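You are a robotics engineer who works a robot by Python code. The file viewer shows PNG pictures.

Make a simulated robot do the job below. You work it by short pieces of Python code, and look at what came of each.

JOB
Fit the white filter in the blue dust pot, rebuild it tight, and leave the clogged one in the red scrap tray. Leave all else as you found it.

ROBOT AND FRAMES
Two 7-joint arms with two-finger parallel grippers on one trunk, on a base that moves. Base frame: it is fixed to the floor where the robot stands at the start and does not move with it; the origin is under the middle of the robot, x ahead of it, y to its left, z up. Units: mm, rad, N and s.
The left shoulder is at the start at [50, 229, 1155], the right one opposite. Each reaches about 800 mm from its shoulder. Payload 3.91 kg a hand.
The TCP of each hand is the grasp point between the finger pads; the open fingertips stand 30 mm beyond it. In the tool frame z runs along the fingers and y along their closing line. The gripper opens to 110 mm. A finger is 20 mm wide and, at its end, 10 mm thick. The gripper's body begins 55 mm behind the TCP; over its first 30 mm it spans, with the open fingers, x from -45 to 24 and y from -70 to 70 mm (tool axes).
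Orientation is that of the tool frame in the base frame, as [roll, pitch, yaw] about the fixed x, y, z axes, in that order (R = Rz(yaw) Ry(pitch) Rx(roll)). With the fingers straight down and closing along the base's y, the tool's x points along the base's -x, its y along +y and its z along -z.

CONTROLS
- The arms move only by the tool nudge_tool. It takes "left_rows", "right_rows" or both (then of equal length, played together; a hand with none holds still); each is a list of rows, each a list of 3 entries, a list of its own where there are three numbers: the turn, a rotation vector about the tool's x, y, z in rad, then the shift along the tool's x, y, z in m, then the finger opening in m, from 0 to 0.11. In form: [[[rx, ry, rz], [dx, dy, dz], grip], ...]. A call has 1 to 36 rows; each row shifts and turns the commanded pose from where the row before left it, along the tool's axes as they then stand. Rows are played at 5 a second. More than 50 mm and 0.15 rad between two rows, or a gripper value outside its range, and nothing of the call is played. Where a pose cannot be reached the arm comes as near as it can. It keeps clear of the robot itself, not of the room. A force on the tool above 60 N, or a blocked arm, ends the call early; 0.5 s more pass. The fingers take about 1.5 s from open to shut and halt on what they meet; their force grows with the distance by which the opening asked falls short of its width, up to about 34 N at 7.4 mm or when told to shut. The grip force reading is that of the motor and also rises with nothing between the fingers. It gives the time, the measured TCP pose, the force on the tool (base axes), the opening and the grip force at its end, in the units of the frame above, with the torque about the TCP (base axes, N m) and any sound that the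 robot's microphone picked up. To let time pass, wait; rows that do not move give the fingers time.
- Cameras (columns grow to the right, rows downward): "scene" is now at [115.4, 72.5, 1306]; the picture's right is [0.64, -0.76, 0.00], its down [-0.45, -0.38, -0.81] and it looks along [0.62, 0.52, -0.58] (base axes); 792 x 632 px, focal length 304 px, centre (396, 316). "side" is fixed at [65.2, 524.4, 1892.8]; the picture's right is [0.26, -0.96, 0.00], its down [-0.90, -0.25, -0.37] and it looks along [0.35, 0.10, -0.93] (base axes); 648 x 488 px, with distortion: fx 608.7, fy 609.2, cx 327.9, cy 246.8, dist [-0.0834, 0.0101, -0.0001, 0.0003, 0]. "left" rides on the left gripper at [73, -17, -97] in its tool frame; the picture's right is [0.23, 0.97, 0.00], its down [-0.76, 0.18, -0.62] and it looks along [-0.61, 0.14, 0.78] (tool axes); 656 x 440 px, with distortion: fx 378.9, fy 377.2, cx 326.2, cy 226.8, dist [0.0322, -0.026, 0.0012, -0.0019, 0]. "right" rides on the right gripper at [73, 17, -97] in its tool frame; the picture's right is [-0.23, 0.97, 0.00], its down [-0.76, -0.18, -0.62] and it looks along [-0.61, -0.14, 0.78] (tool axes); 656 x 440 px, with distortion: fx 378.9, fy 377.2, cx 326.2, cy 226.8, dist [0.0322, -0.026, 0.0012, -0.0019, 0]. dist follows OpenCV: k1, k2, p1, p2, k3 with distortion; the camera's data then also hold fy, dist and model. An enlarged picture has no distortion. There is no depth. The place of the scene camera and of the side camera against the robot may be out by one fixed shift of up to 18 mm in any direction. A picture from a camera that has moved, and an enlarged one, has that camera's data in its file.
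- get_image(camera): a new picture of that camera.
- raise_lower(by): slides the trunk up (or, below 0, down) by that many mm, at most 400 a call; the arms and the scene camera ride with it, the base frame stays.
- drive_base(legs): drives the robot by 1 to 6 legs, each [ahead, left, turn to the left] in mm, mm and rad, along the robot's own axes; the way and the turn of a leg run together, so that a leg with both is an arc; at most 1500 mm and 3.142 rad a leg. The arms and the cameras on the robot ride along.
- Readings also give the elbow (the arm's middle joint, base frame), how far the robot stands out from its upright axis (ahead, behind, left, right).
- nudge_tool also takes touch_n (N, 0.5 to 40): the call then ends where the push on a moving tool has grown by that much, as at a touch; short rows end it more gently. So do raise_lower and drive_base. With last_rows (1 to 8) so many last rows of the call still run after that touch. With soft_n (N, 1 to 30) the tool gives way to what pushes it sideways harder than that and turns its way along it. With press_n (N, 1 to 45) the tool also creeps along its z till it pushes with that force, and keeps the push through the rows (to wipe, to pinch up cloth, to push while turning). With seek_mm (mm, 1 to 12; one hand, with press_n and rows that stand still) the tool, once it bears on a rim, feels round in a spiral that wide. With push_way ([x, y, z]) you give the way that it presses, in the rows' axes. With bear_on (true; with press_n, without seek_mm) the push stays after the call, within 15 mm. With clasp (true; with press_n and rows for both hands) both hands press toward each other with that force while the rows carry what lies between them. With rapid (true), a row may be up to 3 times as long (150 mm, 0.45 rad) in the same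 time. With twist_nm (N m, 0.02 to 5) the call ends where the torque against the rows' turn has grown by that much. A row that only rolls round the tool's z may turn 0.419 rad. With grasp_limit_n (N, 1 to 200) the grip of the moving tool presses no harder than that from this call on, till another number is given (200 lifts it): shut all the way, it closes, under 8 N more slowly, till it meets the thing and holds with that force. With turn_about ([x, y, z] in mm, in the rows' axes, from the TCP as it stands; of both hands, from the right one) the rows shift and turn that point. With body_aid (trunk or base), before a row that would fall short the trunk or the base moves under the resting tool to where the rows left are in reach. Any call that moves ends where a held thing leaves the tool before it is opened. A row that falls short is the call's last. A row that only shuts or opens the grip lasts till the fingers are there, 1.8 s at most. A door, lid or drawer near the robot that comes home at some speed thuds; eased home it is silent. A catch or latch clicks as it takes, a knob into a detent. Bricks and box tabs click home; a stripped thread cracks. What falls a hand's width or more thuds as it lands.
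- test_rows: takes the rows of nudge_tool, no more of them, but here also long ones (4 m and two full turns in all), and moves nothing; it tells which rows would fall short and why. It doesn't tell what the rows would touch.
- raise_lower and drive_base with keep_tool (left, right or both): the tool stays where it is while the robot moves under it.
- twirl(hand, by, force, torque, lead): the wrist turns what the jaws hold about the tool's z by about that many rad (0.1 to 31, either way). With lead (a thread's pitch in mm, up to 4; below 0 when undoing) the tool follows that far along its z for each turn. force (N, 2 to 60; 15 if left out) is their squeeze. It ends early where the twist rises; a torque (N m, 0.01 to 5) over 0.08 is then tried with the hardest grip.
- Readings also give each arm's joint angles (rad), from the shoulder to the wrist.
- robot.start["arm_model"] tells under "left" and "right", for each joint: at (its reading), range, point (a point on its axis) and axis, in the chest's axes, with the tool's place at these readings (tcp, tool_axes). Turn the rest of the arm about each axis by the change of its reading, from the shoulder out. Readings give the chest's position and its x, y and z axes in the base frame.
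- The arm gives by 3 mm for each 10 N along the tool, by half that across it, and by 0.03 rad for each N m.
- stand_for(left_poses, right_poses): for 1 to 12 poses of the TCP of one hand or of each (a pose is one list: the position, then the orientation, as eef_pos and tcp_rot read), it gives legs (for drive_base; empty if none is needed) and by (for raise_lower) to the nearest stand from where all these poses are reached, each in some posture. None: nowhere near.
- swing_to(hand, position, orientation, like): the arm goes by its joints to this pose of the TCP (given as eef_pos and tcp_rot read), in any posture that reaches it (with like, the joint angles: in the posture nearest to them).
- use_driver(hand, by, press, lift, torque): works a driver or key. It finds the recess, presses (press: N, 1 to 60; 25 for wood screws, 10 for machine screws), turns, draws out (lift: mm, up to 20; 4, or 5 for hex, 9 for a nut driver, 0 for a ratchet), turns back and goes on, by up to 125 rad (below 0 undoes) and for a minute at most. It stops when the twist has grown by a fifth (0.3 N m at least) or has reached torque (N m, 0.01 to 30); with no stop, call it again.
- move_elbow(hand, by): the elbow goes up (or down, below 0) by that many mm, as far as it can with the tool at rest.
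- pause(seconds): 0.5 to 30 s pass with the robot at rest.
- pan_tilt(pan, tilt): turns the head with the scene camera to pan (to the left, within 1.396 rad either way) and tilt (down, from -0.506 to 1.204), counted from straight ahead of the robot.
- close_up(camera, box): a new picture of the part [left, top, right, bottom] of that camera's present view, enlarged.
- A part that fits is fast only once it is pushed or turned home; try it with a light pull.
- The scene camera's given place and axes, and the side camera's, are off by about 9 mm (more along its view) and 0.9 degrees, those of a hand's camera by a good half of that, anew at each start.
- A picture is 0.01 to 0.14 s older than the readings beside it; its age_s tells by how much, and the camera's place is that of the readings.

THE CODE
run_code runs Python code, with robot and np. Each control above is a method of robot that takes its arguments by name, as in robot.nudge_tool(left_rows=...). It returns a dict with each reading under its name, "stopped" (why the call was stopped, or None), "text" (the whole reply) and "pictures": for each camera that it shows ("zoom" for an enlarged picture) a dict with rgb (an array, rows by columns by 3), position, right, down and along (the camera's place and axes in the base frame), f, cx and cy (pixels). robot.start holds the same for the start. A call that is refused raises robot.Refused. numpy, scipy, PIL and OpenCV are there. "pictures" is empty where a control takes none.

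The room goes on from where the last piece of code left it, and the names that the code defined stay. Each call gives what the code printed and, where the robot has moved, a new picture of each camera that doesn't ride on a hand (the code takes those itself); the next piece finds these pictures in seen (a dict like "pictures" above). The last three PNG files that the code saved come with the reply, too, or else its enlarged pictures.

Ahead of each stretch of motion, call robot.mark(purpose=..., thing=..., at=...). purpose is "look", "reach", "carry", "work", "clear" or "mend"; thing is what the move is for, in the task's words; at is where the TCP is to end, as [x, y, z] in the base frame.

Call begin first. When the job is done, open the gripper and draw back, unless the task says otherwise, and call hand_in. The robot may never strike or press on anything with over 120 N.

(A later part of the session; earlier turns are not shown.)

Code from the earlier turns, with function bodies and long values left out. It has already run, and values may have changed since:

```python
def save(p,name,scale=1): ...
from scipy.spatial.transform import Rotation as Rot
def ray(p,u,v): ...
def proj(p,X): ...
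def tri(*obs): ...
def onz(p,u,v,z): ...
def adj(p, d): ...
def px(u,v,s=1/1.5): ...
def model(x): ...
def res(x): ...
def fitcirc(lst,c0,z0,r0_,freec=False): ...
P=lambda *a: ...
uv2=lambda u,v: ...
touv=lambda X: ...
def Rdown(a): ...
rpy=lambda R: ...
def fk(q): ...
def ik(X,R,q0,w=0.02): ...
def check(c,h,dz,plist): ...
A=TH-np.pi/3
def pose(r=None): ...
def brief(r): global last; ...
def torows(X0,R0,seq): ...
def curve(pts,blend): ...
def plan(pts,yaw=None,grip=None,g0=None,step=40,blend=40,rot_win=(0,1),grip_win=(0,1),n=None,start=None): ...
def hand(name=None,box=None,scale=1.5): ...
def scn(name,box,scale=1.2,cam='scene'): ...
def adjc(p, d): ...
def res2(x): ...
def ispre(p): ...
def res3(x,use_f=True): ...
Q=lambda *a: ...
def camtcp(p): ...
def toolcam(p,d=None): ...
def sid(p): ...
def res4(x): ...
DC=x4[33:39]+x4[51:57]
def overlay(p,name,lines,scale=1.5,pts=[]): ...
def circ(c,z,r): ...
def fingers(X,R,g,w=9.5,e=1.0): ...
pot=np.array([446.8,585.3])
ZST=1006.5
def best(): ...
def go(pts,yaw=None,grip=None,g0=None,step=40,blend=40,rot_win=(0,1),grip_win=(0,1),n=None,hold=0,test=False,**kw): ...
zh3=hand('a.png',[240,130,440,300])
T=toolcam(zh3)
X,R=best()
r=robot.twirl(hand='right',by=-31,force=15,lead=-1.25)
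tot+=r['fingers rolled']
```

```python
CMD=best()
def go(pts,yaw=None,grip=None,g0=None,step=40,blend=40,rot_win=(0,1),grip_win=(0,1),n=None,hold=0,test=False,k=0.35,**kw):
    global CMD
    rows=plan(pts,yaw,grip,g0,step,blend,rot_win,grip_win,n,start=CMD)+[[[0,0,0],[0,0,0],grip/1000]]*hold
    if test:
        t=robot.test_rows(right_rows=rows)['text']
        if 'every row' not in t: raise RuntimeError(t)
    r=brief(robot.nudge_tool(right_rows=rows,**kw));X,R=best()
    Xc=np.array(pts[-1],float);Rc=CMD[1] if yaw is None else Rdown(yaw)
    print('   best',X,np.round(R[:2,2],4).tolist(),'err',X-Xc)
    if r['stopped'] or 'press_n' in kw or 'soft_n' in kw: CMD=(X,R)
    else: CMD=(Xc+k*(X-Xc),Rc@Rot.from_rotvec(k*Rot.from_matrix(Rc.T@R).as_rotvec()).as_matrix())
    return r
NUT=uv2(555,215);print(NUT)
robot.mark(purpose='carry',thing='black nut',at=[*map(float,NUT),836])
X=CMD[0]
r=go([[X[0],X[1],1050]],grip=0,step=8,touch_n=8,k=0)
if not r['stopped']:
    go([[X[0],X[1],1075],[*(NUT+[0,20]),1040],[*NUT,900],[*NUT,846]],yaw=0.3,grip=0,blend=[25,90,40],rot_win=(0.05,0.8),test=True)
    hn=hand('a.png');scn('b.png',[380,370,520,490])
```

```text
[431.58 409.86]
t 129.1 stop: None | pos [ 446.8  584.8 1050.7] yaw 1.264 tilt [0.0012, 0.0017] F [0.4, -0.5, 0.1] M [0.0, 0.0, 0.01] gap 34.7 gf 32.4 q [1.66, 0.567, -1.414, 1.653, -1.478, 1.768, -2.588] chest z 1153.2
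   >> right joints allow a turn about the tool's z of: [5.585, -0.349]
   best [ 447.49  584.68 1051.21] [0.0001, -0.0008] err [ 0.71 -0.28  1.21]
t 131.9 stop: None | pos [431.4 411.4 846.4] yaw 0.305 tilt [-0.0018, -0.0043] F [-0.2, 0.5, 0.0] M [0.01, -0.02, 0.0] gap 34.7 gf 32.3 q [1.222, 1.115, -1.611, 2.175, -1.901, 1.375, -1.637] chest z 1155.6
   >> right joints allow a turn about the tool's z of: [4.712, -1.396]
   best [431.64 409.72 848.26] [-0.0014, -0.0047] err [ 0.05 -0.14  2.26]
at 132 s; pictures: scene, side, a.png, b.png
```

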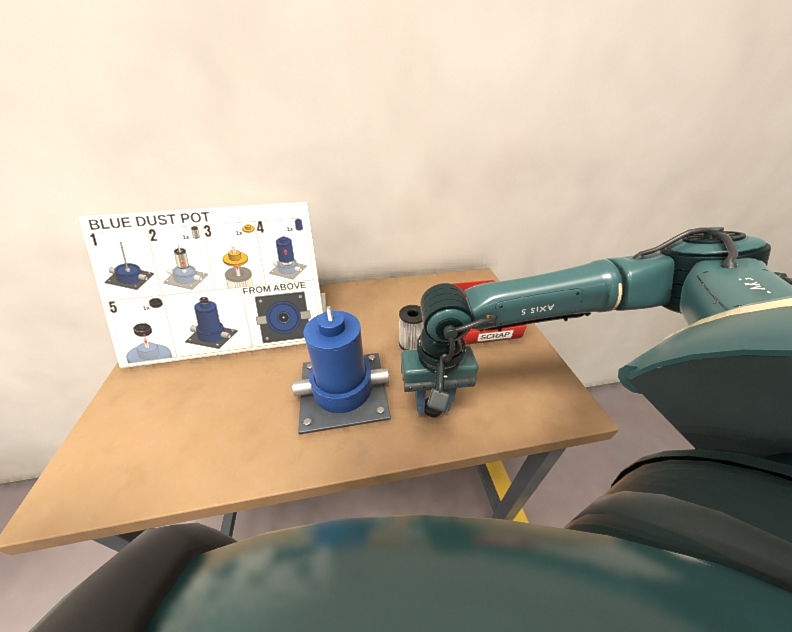

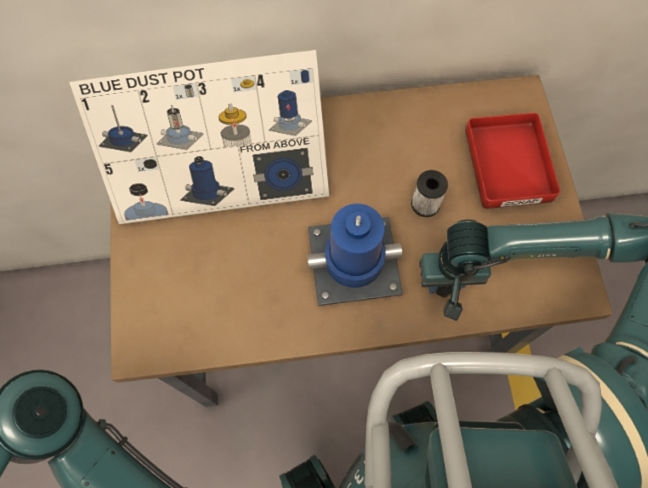

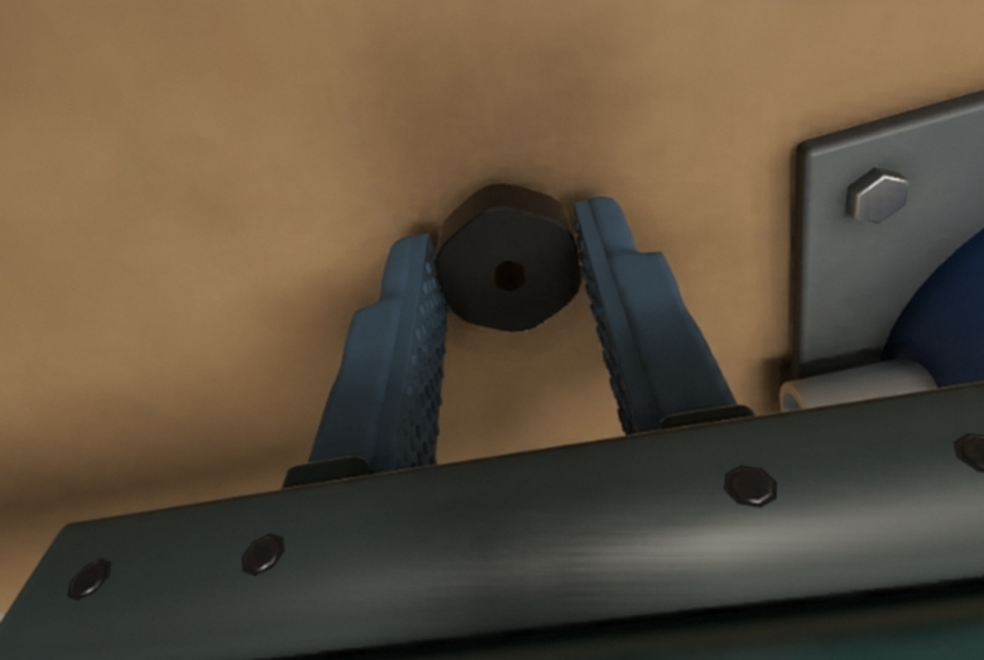

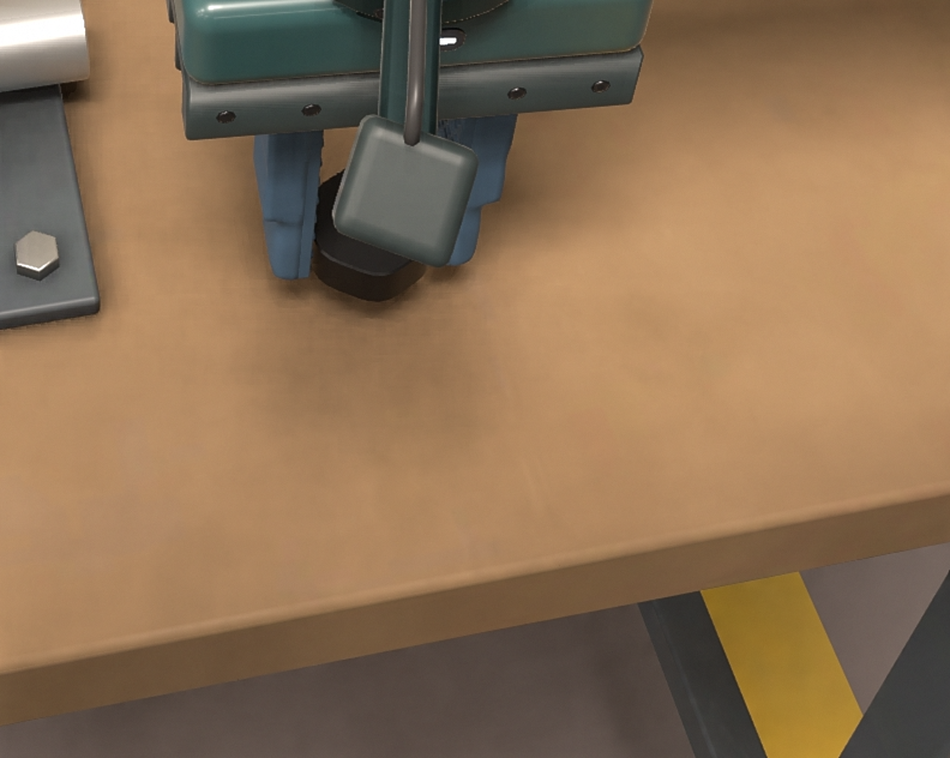

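```python
r=go([[*NUT,828]],yaw=0.3,grip=0,step=2.5,touch_n=2.5)
NUTP=CMD[0].copy()
if r['stopped']:
    robot.mark(purpose='clear',thing='black nut',at=[*map(float,NUTP)])
    brief(robot.nudge_tool(right_rows=[[[0,0,0],[0,0,0],0.052]]))
    znut=hand('a.png',[240,130,440,300]);NUTP=best()[0];print(NUTP)
    robot.mark(purpose='reach',thing='blue bowl of the dust pot',at=[*map(float,pot),1030])
    go([[*NUT,900],[*(NUT+[2,15]),1075],[*pot,1085],[*pot,1030]],yaw=A,grip=58,g0=52,blend=[30,90,40],rot_win=(0.3,0.9),test=True)
    zb=hand('b.png',[240,100,440,270]);zcb=scn('c.png',[295,270,365,340])
```

```text
t 133.8 stop: stopped in row 7 (right hand): the force on the tool changed by as much as was asked; the commanded pose now lies on the row's line, as far along as the tool got | pos [431.4 410.9 835.6] yaw 0.305 tilt [-0.0018, -0.0043] F [-0.9, 0.4, 0.1] M [0.0, 0.04, 0.02] gap 34.7 gf 32.8 q [1.199, 1.105, -1.621, 2.157, -1.925, 1.354, -1.637] chest z 1155.5
   >> right joints allow a turn about the tool's z of: [4.712, -1.396]
   >> stopped in row 7 (right hand): the force on the tool changed by as much as was asked; the commanded pose now lies on the row's line, as far along as the tool got
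   best [431.46 410.81 835.77] [-0.001, -0.0039] err [-0.12  0.95  7.77]
t 134.4 stop: None | pos [431.4 410.9 835.6] yaw 0.305 tilt [-0.0018, -0.0043] F [0.3, 1.0, -0.7] M [0.03, 0.0, 0.01] gap 51.9 gf 0.0 q [1.199, 1.105, -1.621, 2.157, -1.925, 1.354, -1.637] chest z 1155.6
   >> right joints allow a turn about the tool's z of: [4.712, -1.396]
[431.45 410.82 835.76]
t 137.8 stop: None | pos [ 447.2  583.1 1031.7] yaw -0.657 tilt [-0.001, 0.0053] F [-0.5, -0.2, 0.8] M [0.01, 0.0, 0.02] gap 58.5 gf 0.1 q [1.676, 0.592, -1.506, 1.686, -1.47, 1.677, -0.668] chest z 1155.5
   >> right joints allow a turn about the tool's z of: [3.665, -2.269]
   best [ 448.02  582.57 1031.7 ] [-0.0011, 0.0058] err [ 1.22 -2.73  1.7 ]
at 138 s; pictures: scene, side, a.png, b.png, c.png
```

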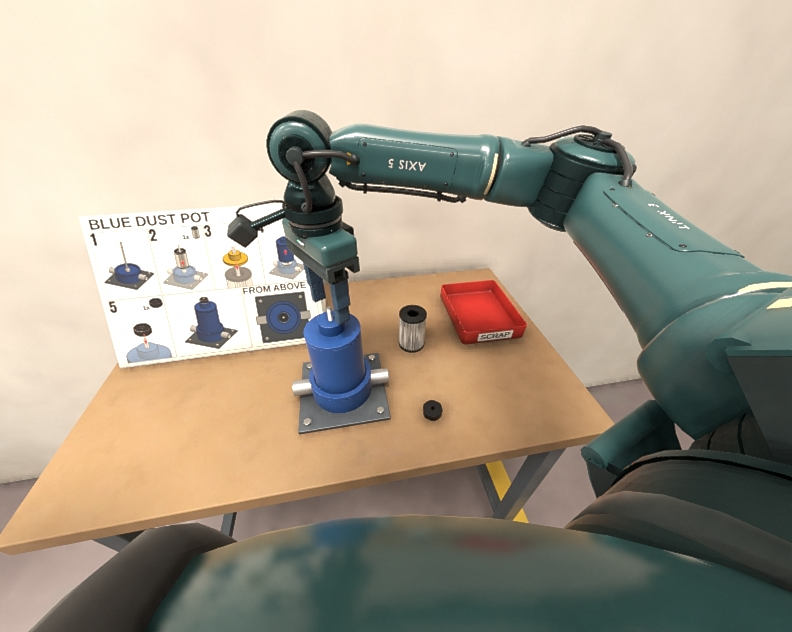

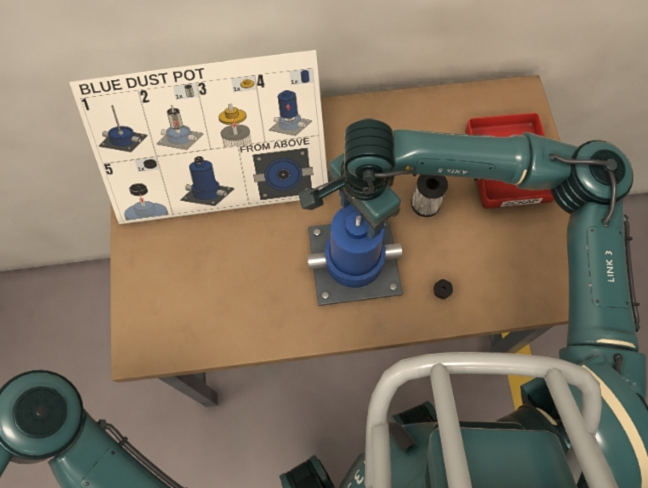

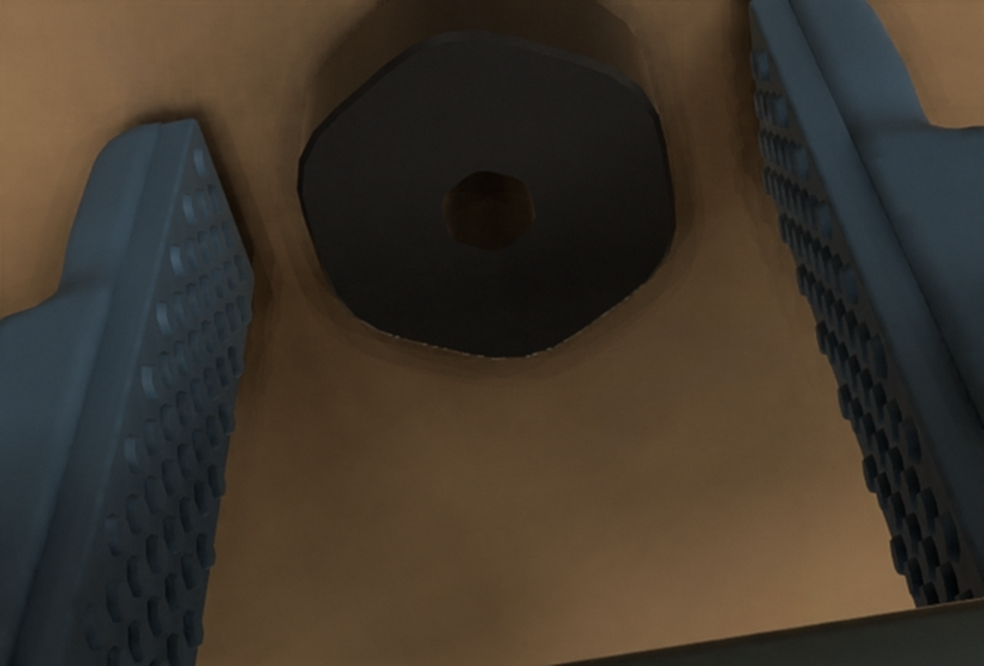

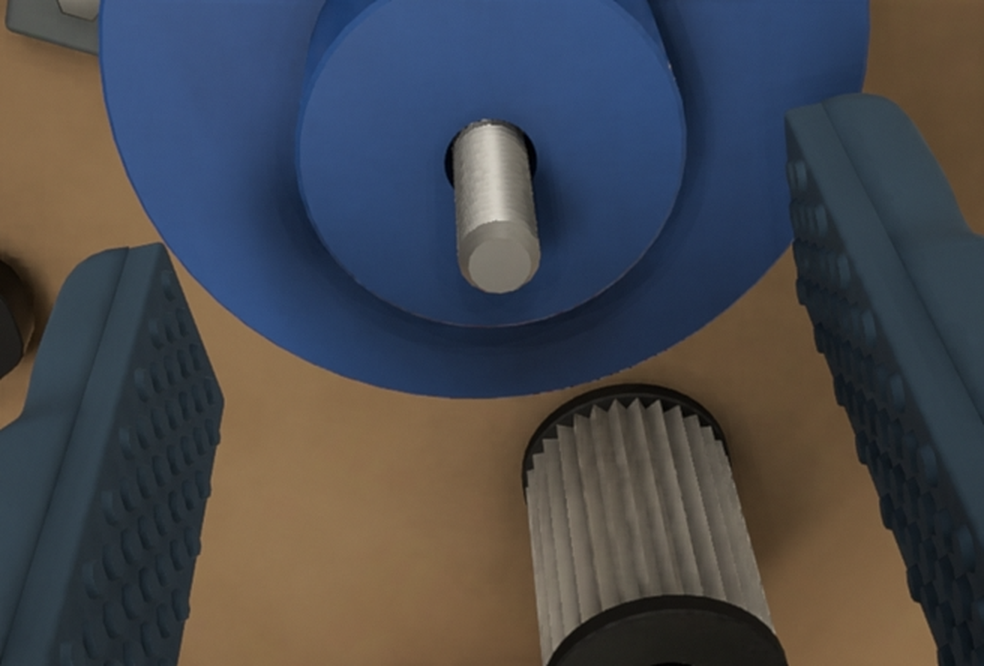

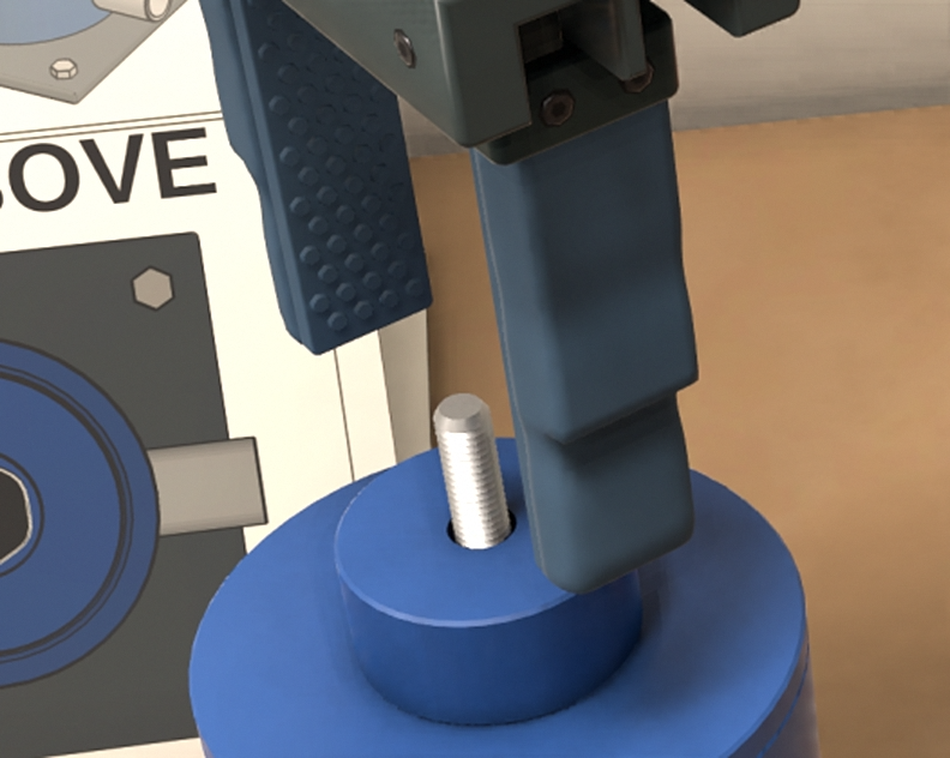

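```python
def studoff(p,u,v,z=None):
    X,R=best();z=X[2]-ZST if z is None else z
    Y=onz(toolcam(p),*px(u,v),z);W=X+R@Y
    print('stud in tool',Y,'-> base',W);return Y,W
studoff(zb,499,263)
print('hole',onz(toolcam(zb),*px(491,161),1031.7-984.3), np.linalg.norm(onz(toolcam(zb),*px(445,161),47.4)-onz(toolcam(zb),*px(537,161),47.4)))
X,R=best();Xc,Rc=CMD
CMD=(Xc+0.4*(X-Xc),Rc@Rot.from_rotvec(0.4*Rot.from_matrix(Rc.T@R).as_rotvec()).as_matrix())
robot.mark(purpose='reach',thing='blue bowl of the dust pot',at=[*map(float,pot),997.5])
go([[*pot,1015],[*pot,997.5]],yaw=A,grip=52,g0=58,step=14,blend=8)
zb2=hand('b.png',[240,150,440,320]);zcb=scn('c.png',[295,270,365,340])
```

```text
stud in tool [ 2.68  1.7  25.2 ] -> base [ 446.9   585.7  1006.52]
hole [ 2.33  1.67 47.4 ] 9.841243648201944
t 139.0 stop: None | pos [445.9 587.5 997. ] yaw -0.655 tilt [-0.0008, -0.0027] F [-0.5, -0.3, 0.6] M [0.01, 0.02, 0.01] gap 52.7 gf 0.1 q [1.62, 0.583, -1.538, 1.688, -1.522, 1.628, -0.665] chest z 1155.5
   >> right joints allow a turn about the tool's z of: [3.665, -2.269]
   best [446.42 586.04 997.91] [-0.0007, -0.0039] err [-0.38  0.74  0.41]
at 139 s; pictures: scene, side, b.png, c.png
```

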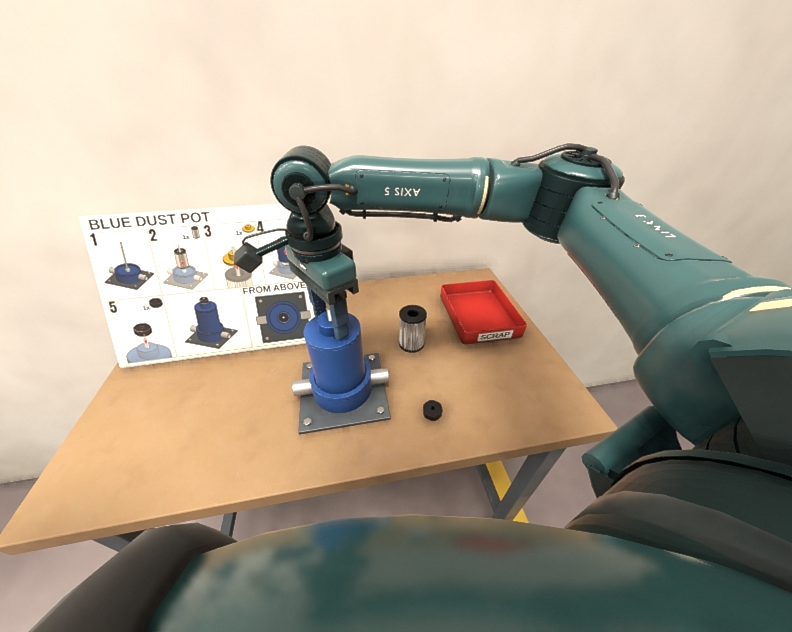

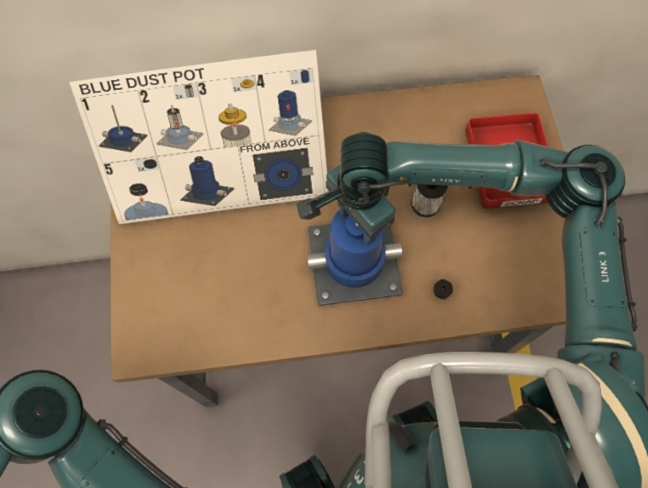

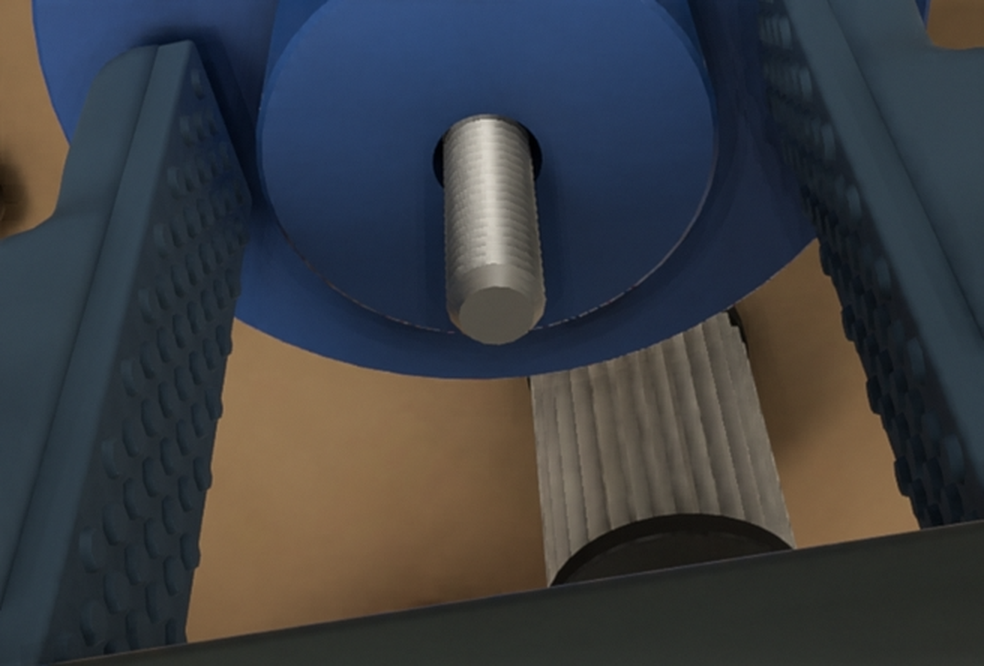

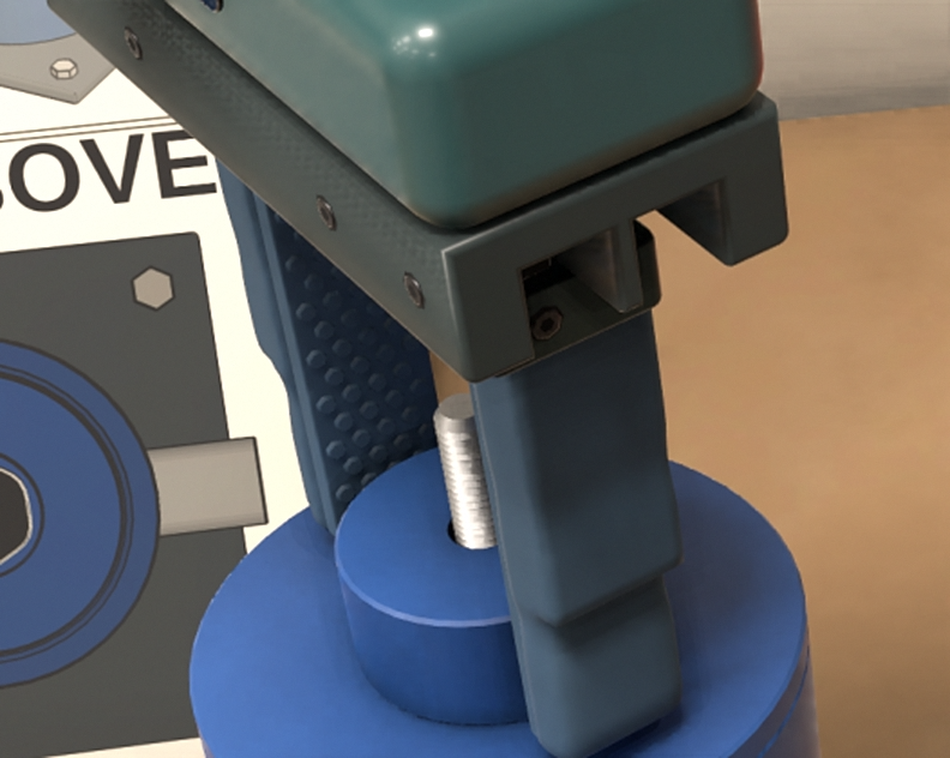

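```python
studoff(zb2,496,315);print('hole',onz(toolcam(zb2),*px(487,160),997.7-984.3))
robot.mark(purpose='carry',thing='blue bowl of the dust pot',at=[*map(float,pot),1025])
brief(robot.nudge_tool(right_rows=[[[0,0,0],[0,0,0],0.0]],grasp_limit_n=200))
zb3=hand('a.png',[240,150,440,320]);BOWLG=best();print(BOWLG[0])
r=go([[*pot,1025]],yaw=A,grip=0,step=6,touch_n=25,hold=2)
zb4=hand('b.png',[240,150,440,320]);zcb=scn('c.png',[280,280,400,430])
```

```text
stud in tool [ 0.46 -0.39 -8.59] -> base [ 445.82  586.04 1006.5 ]
hole [ 0.42 -0.35 13.4 ]
t 140.1 stop: None | pos [445.8 587.1 996.9] yaw -0.655 tilt [0.0004, -0.0011] F [-0.2, -0.1, 0.0] M [0.04, -0.02, 0.03] gap 41.4 gf 33.1 q [1.62, 0.585, -1.538, 1.689, -1.524, 1.627, -0.665] chest z 1155.5
   >> right joints allow a turn about the tool's z of: [3.665, -2.269]
[446.37 585.72 997.79]
t 142.2 stop: None | pos [ 447.5  586.6 1024.9] yaw -0.655 tilt [-0.0008, -0.0027] F [-0.2, -0.2, -3.3] M [0.0, 0.01, -0.01] gap 41.6 gf 33.9 q [1.663, 0.579, -1.508, 1.676, -1.482, 1.677, -0.668] chest z 1155.5
   >> right joints allow a turn about the tool's z of: [3.665, -2.269]
   best [ 447.37  585.43 1024.58] [0.0006, -0.0023] err [ 0.57  0.13 -0.42]
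at 142 s; pictures: scene, side, a.png, b.png, c.png
```

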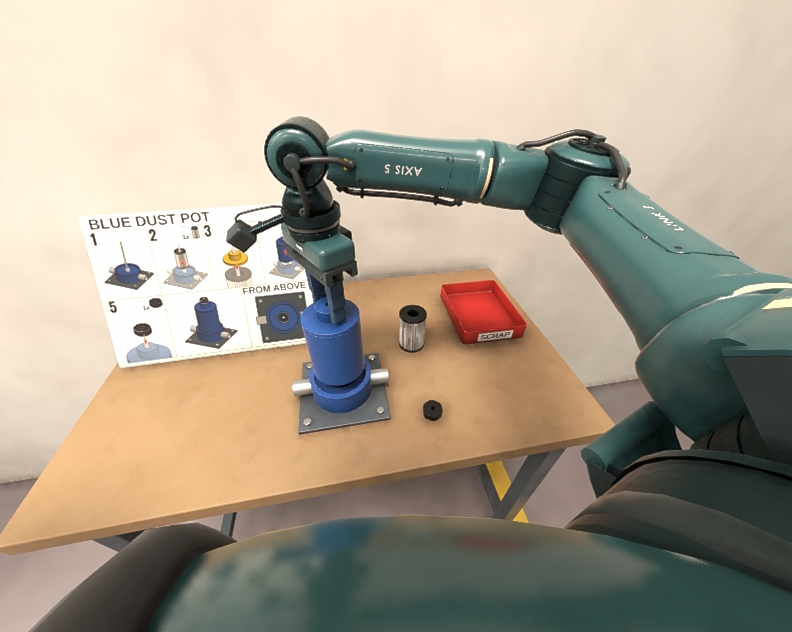

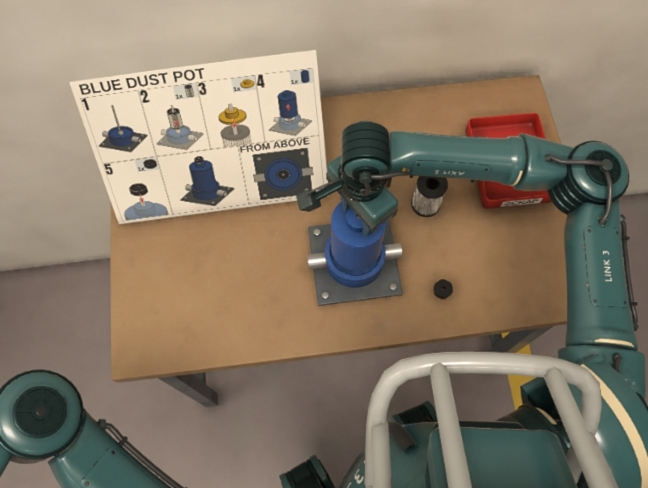

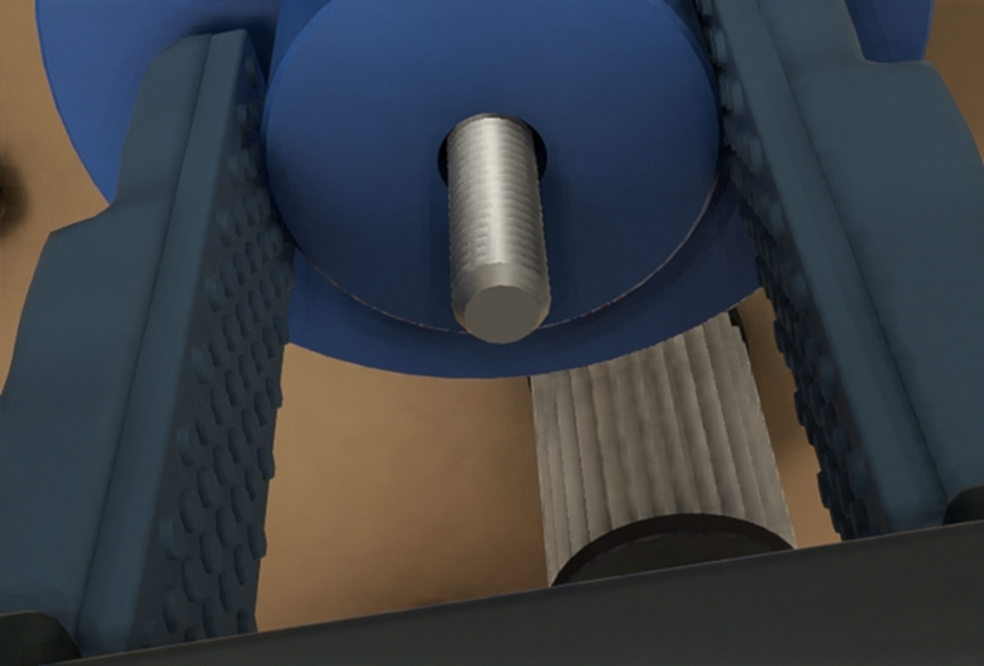

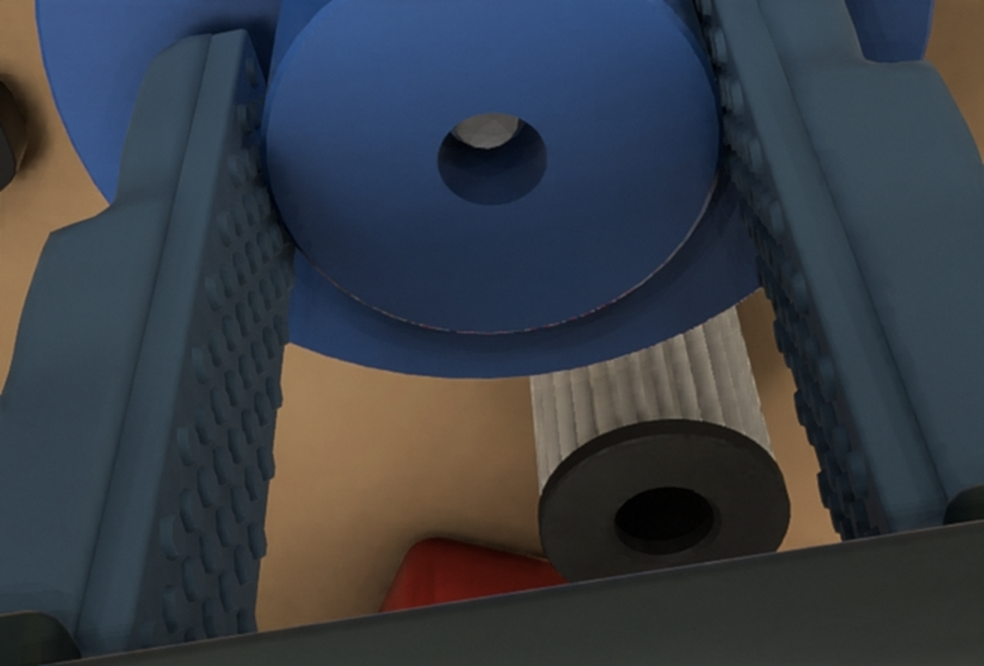

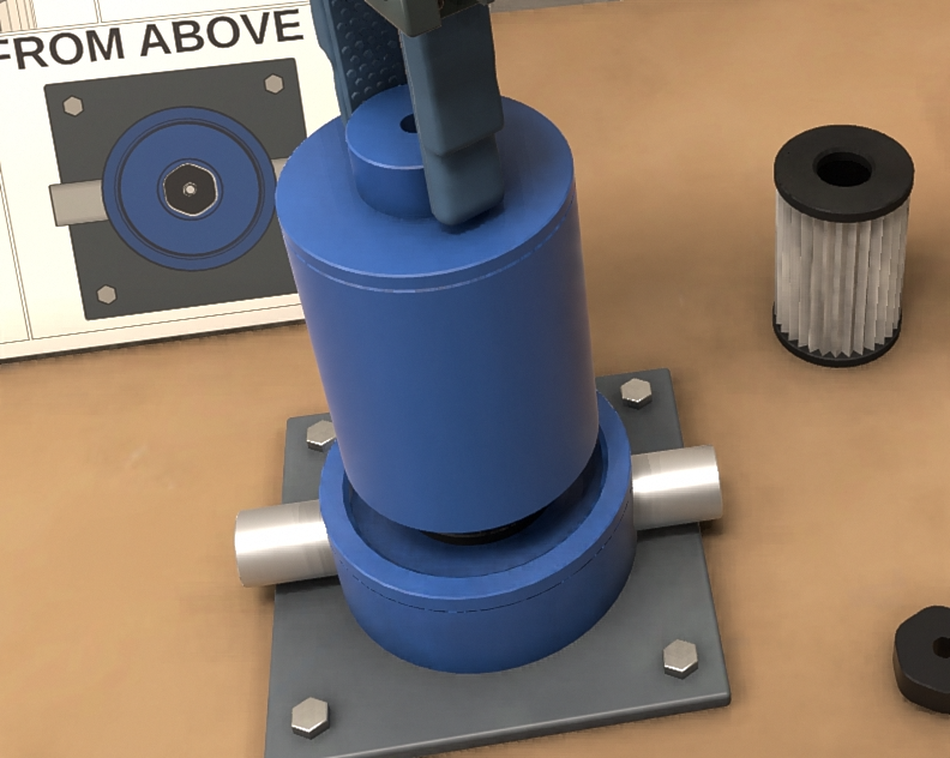

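```python
Cb=adjc(zcb,DC)
def zoncyl(p,u,v,c,r,near=True):
    o,d=ray(p,u,v);e=o[:2]-c;a=d[:2]@d[:2];b=e@d[:2];cc=e@e-r*r;t=(-b+(-1 if near else 1)*np.sqrt(b*b-a*cc))/a;return o+t*d
print('bowl bottom',zoncyl(Cb,*px(470,532,1/1.2),pot,44.5),'bowl top',zoncyl(Cb,*px(410,276,1/1.2),pot,44.5))
print('filter bottom',zoncyl(Cb,*px(480,544,1/1.2),pot,28.5),'head top',zoncyl(Cb,*px(480,598,1/1.2),pot,55.3))
BOWL=uv2(565,545);print(BOWL)
rows=plan([[*pot,1195],[*BOWL,1195],[*BOWL,975]],yaw=A,grip=0,blend=[15,70],start=CMD);print(len(rows),robot.test_rows(right_rows=rows)['text'])
```

```text
bowl bottom [404.93 570.22 876.01] bowl top [404.   573.12 992.83]
filter bottom [420.05 575.47 848.32] head top [395.05 565.81 854.32]
[315.37 718.88]
16 every row is in reach
at 142 s; pictures: scene, side
```

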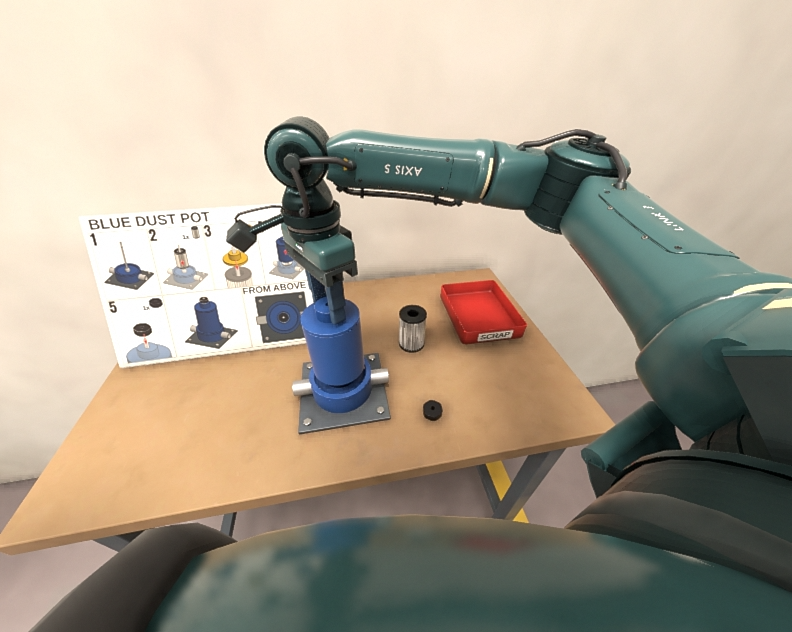

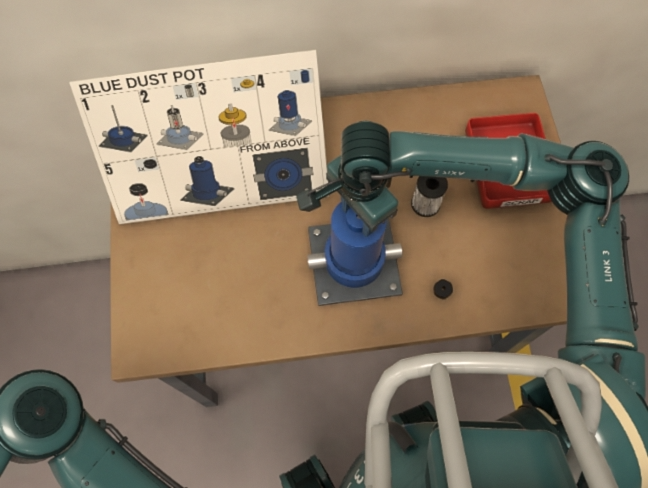

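```python
robot.mark(purpose='carry',thing='blue bowl of the dust pot',at=[*map(float,BOWL),951])
r=go([[*pot,1176]],yaw=A,grip=0,step=28)
ztop=hand('a.png');zcb2=scn('c.png',[280,260,400,420])
```

```text
t 144.1 stop: None | pos [ 446.7  585.2 1175.4] yaw -0.655 tilt [0.0014, -0.0031] F [0.5, -0.5, -2.7] M [0.0, -0.01, 0.0] gap 41.6 gf 34.0 q [2.046, 0.497, -1.587, 1.461, -1.171, 1.822, -0.763] chest z 1156.1
   >> right joints allow a turn about the tool's z of: [4.189, -2.269]
   best [ 446.03  585.12 1176.21] [0.0006, -0.0016] err [-0.77 -0.18  0.21]
at 144 s; pictures: scene, side, a.png, c.png
```

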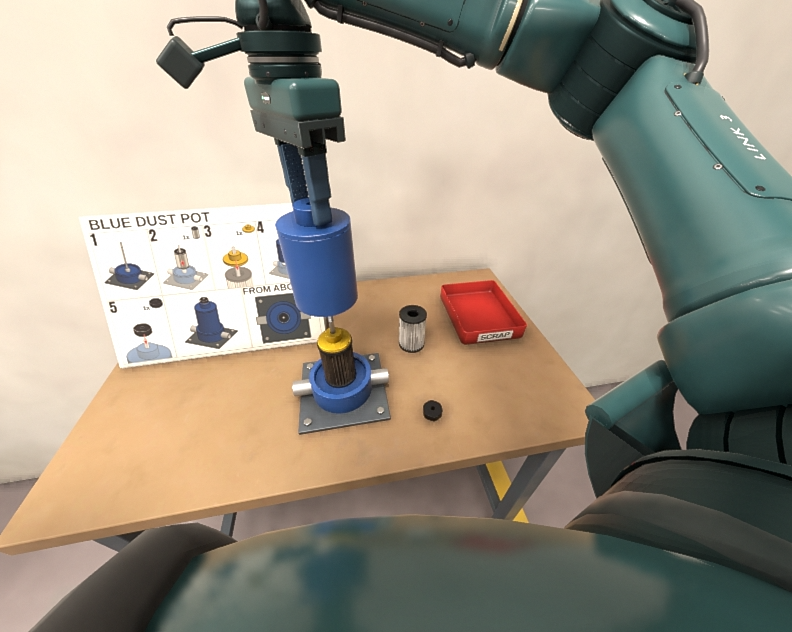

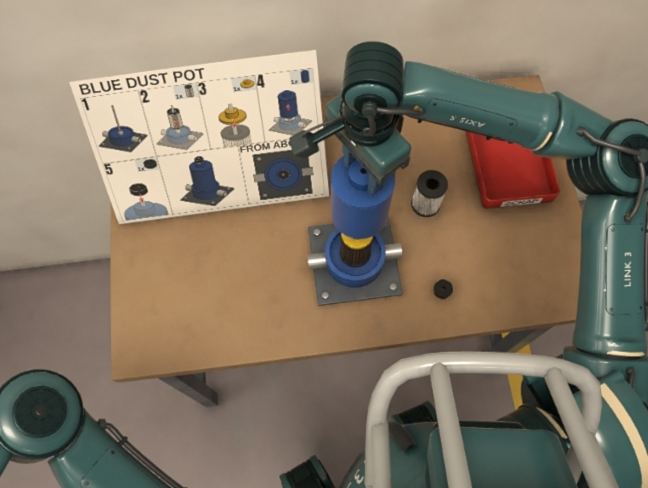

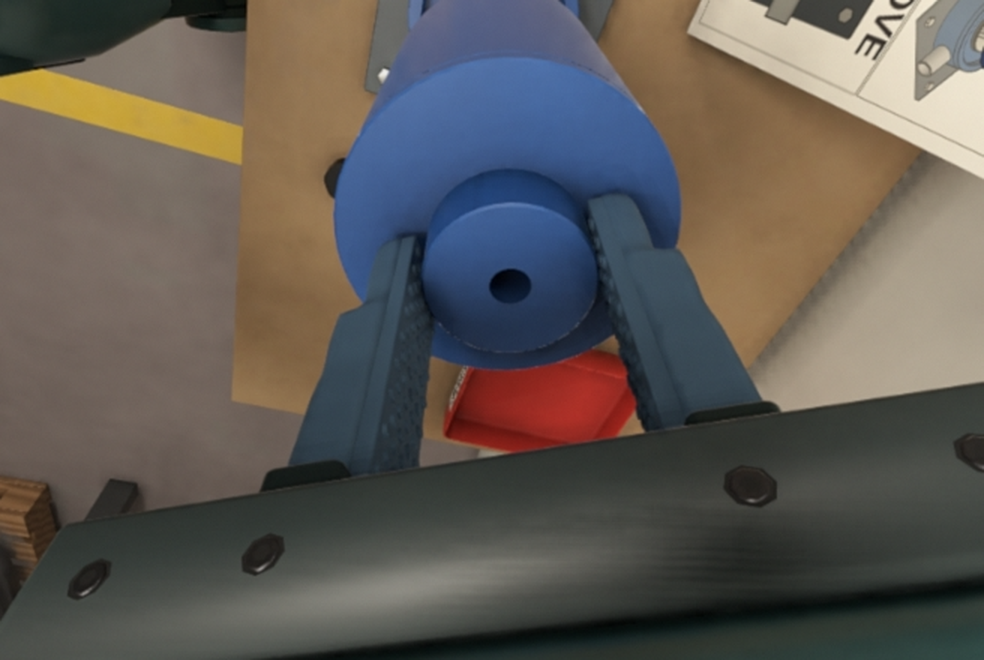

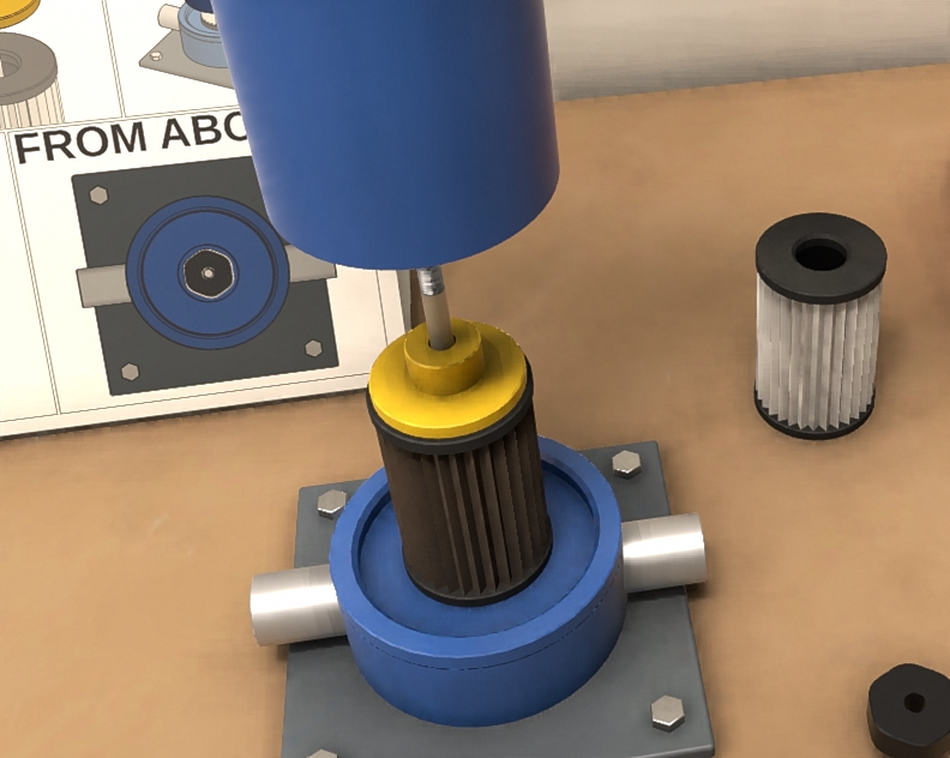

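```python
r=go([[*BOWL,1180],[*BOWL,962]],yaw=A,grip=0,blend=90,step=36,test=True)
r=go([[*BOWL,942]],yaw=A,grip=0,step=2.5,touch_n=3.5)
BOWLP=best()[0];print(BOWLP)
zb5=hand('a.png',[240,150,440,320])
zd=scn('b.png',[305,295,375,365]);zds=scn('c.png',[325,205,390,270],cam='side',scale=1.5)
```

```text
t 147.1 stop: None | pos [317.7 720.4 959.8] yaw -0.657 tilt [0.0086, 0.003] F [0.6, 0.3, -2.6] M [-0.03, 0.01, -0.02] gap 41.6 gf 33.4 q [1.723, 0.026, -1.792, 1.347, -1.379, 1.395, -0.485] chest z 1155.6
   >> right joints allow a turn about the tool's z of: [3.84, -2.443]
   best [318.23 719.25 960.51] [0.0061, 0.0034] err [ 2.86  0.36 -1.49]
t 149.1 stop: stopped in row 8 (right hand): the force on the tool changed by as much as was asked; the commanded pose now lies on the row's line, as far along as the tool got | pos [314.3 721.9 952.9] yaw -0.657 tilt [0.007, 0.0042] F [1.2, -0.4, -1.8] M [-0.05, 0.04, 0.01] gap 41.6 gf 33.6 q [1.709, 0.017, -1.799, 1.342, -1.388, 1.384, -0.48] chest z 1155.6
   >> right joints allow a turn about the tool's z of: [3.84, -2.443]
   >> stopped in row 8 (right hand): the force on the tool changed by as much as was asked; the commanded pose now lies on the row's line, as far along as the tool got
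   best [315.49 721.03 952.9 ] [0.0049, 0.0037] err [ 0.12  2.15 10.9 ]
[315.49 721.03 952.9 ]
at 149 s; pictures: scene, side, a.png, b.png, c.png
```

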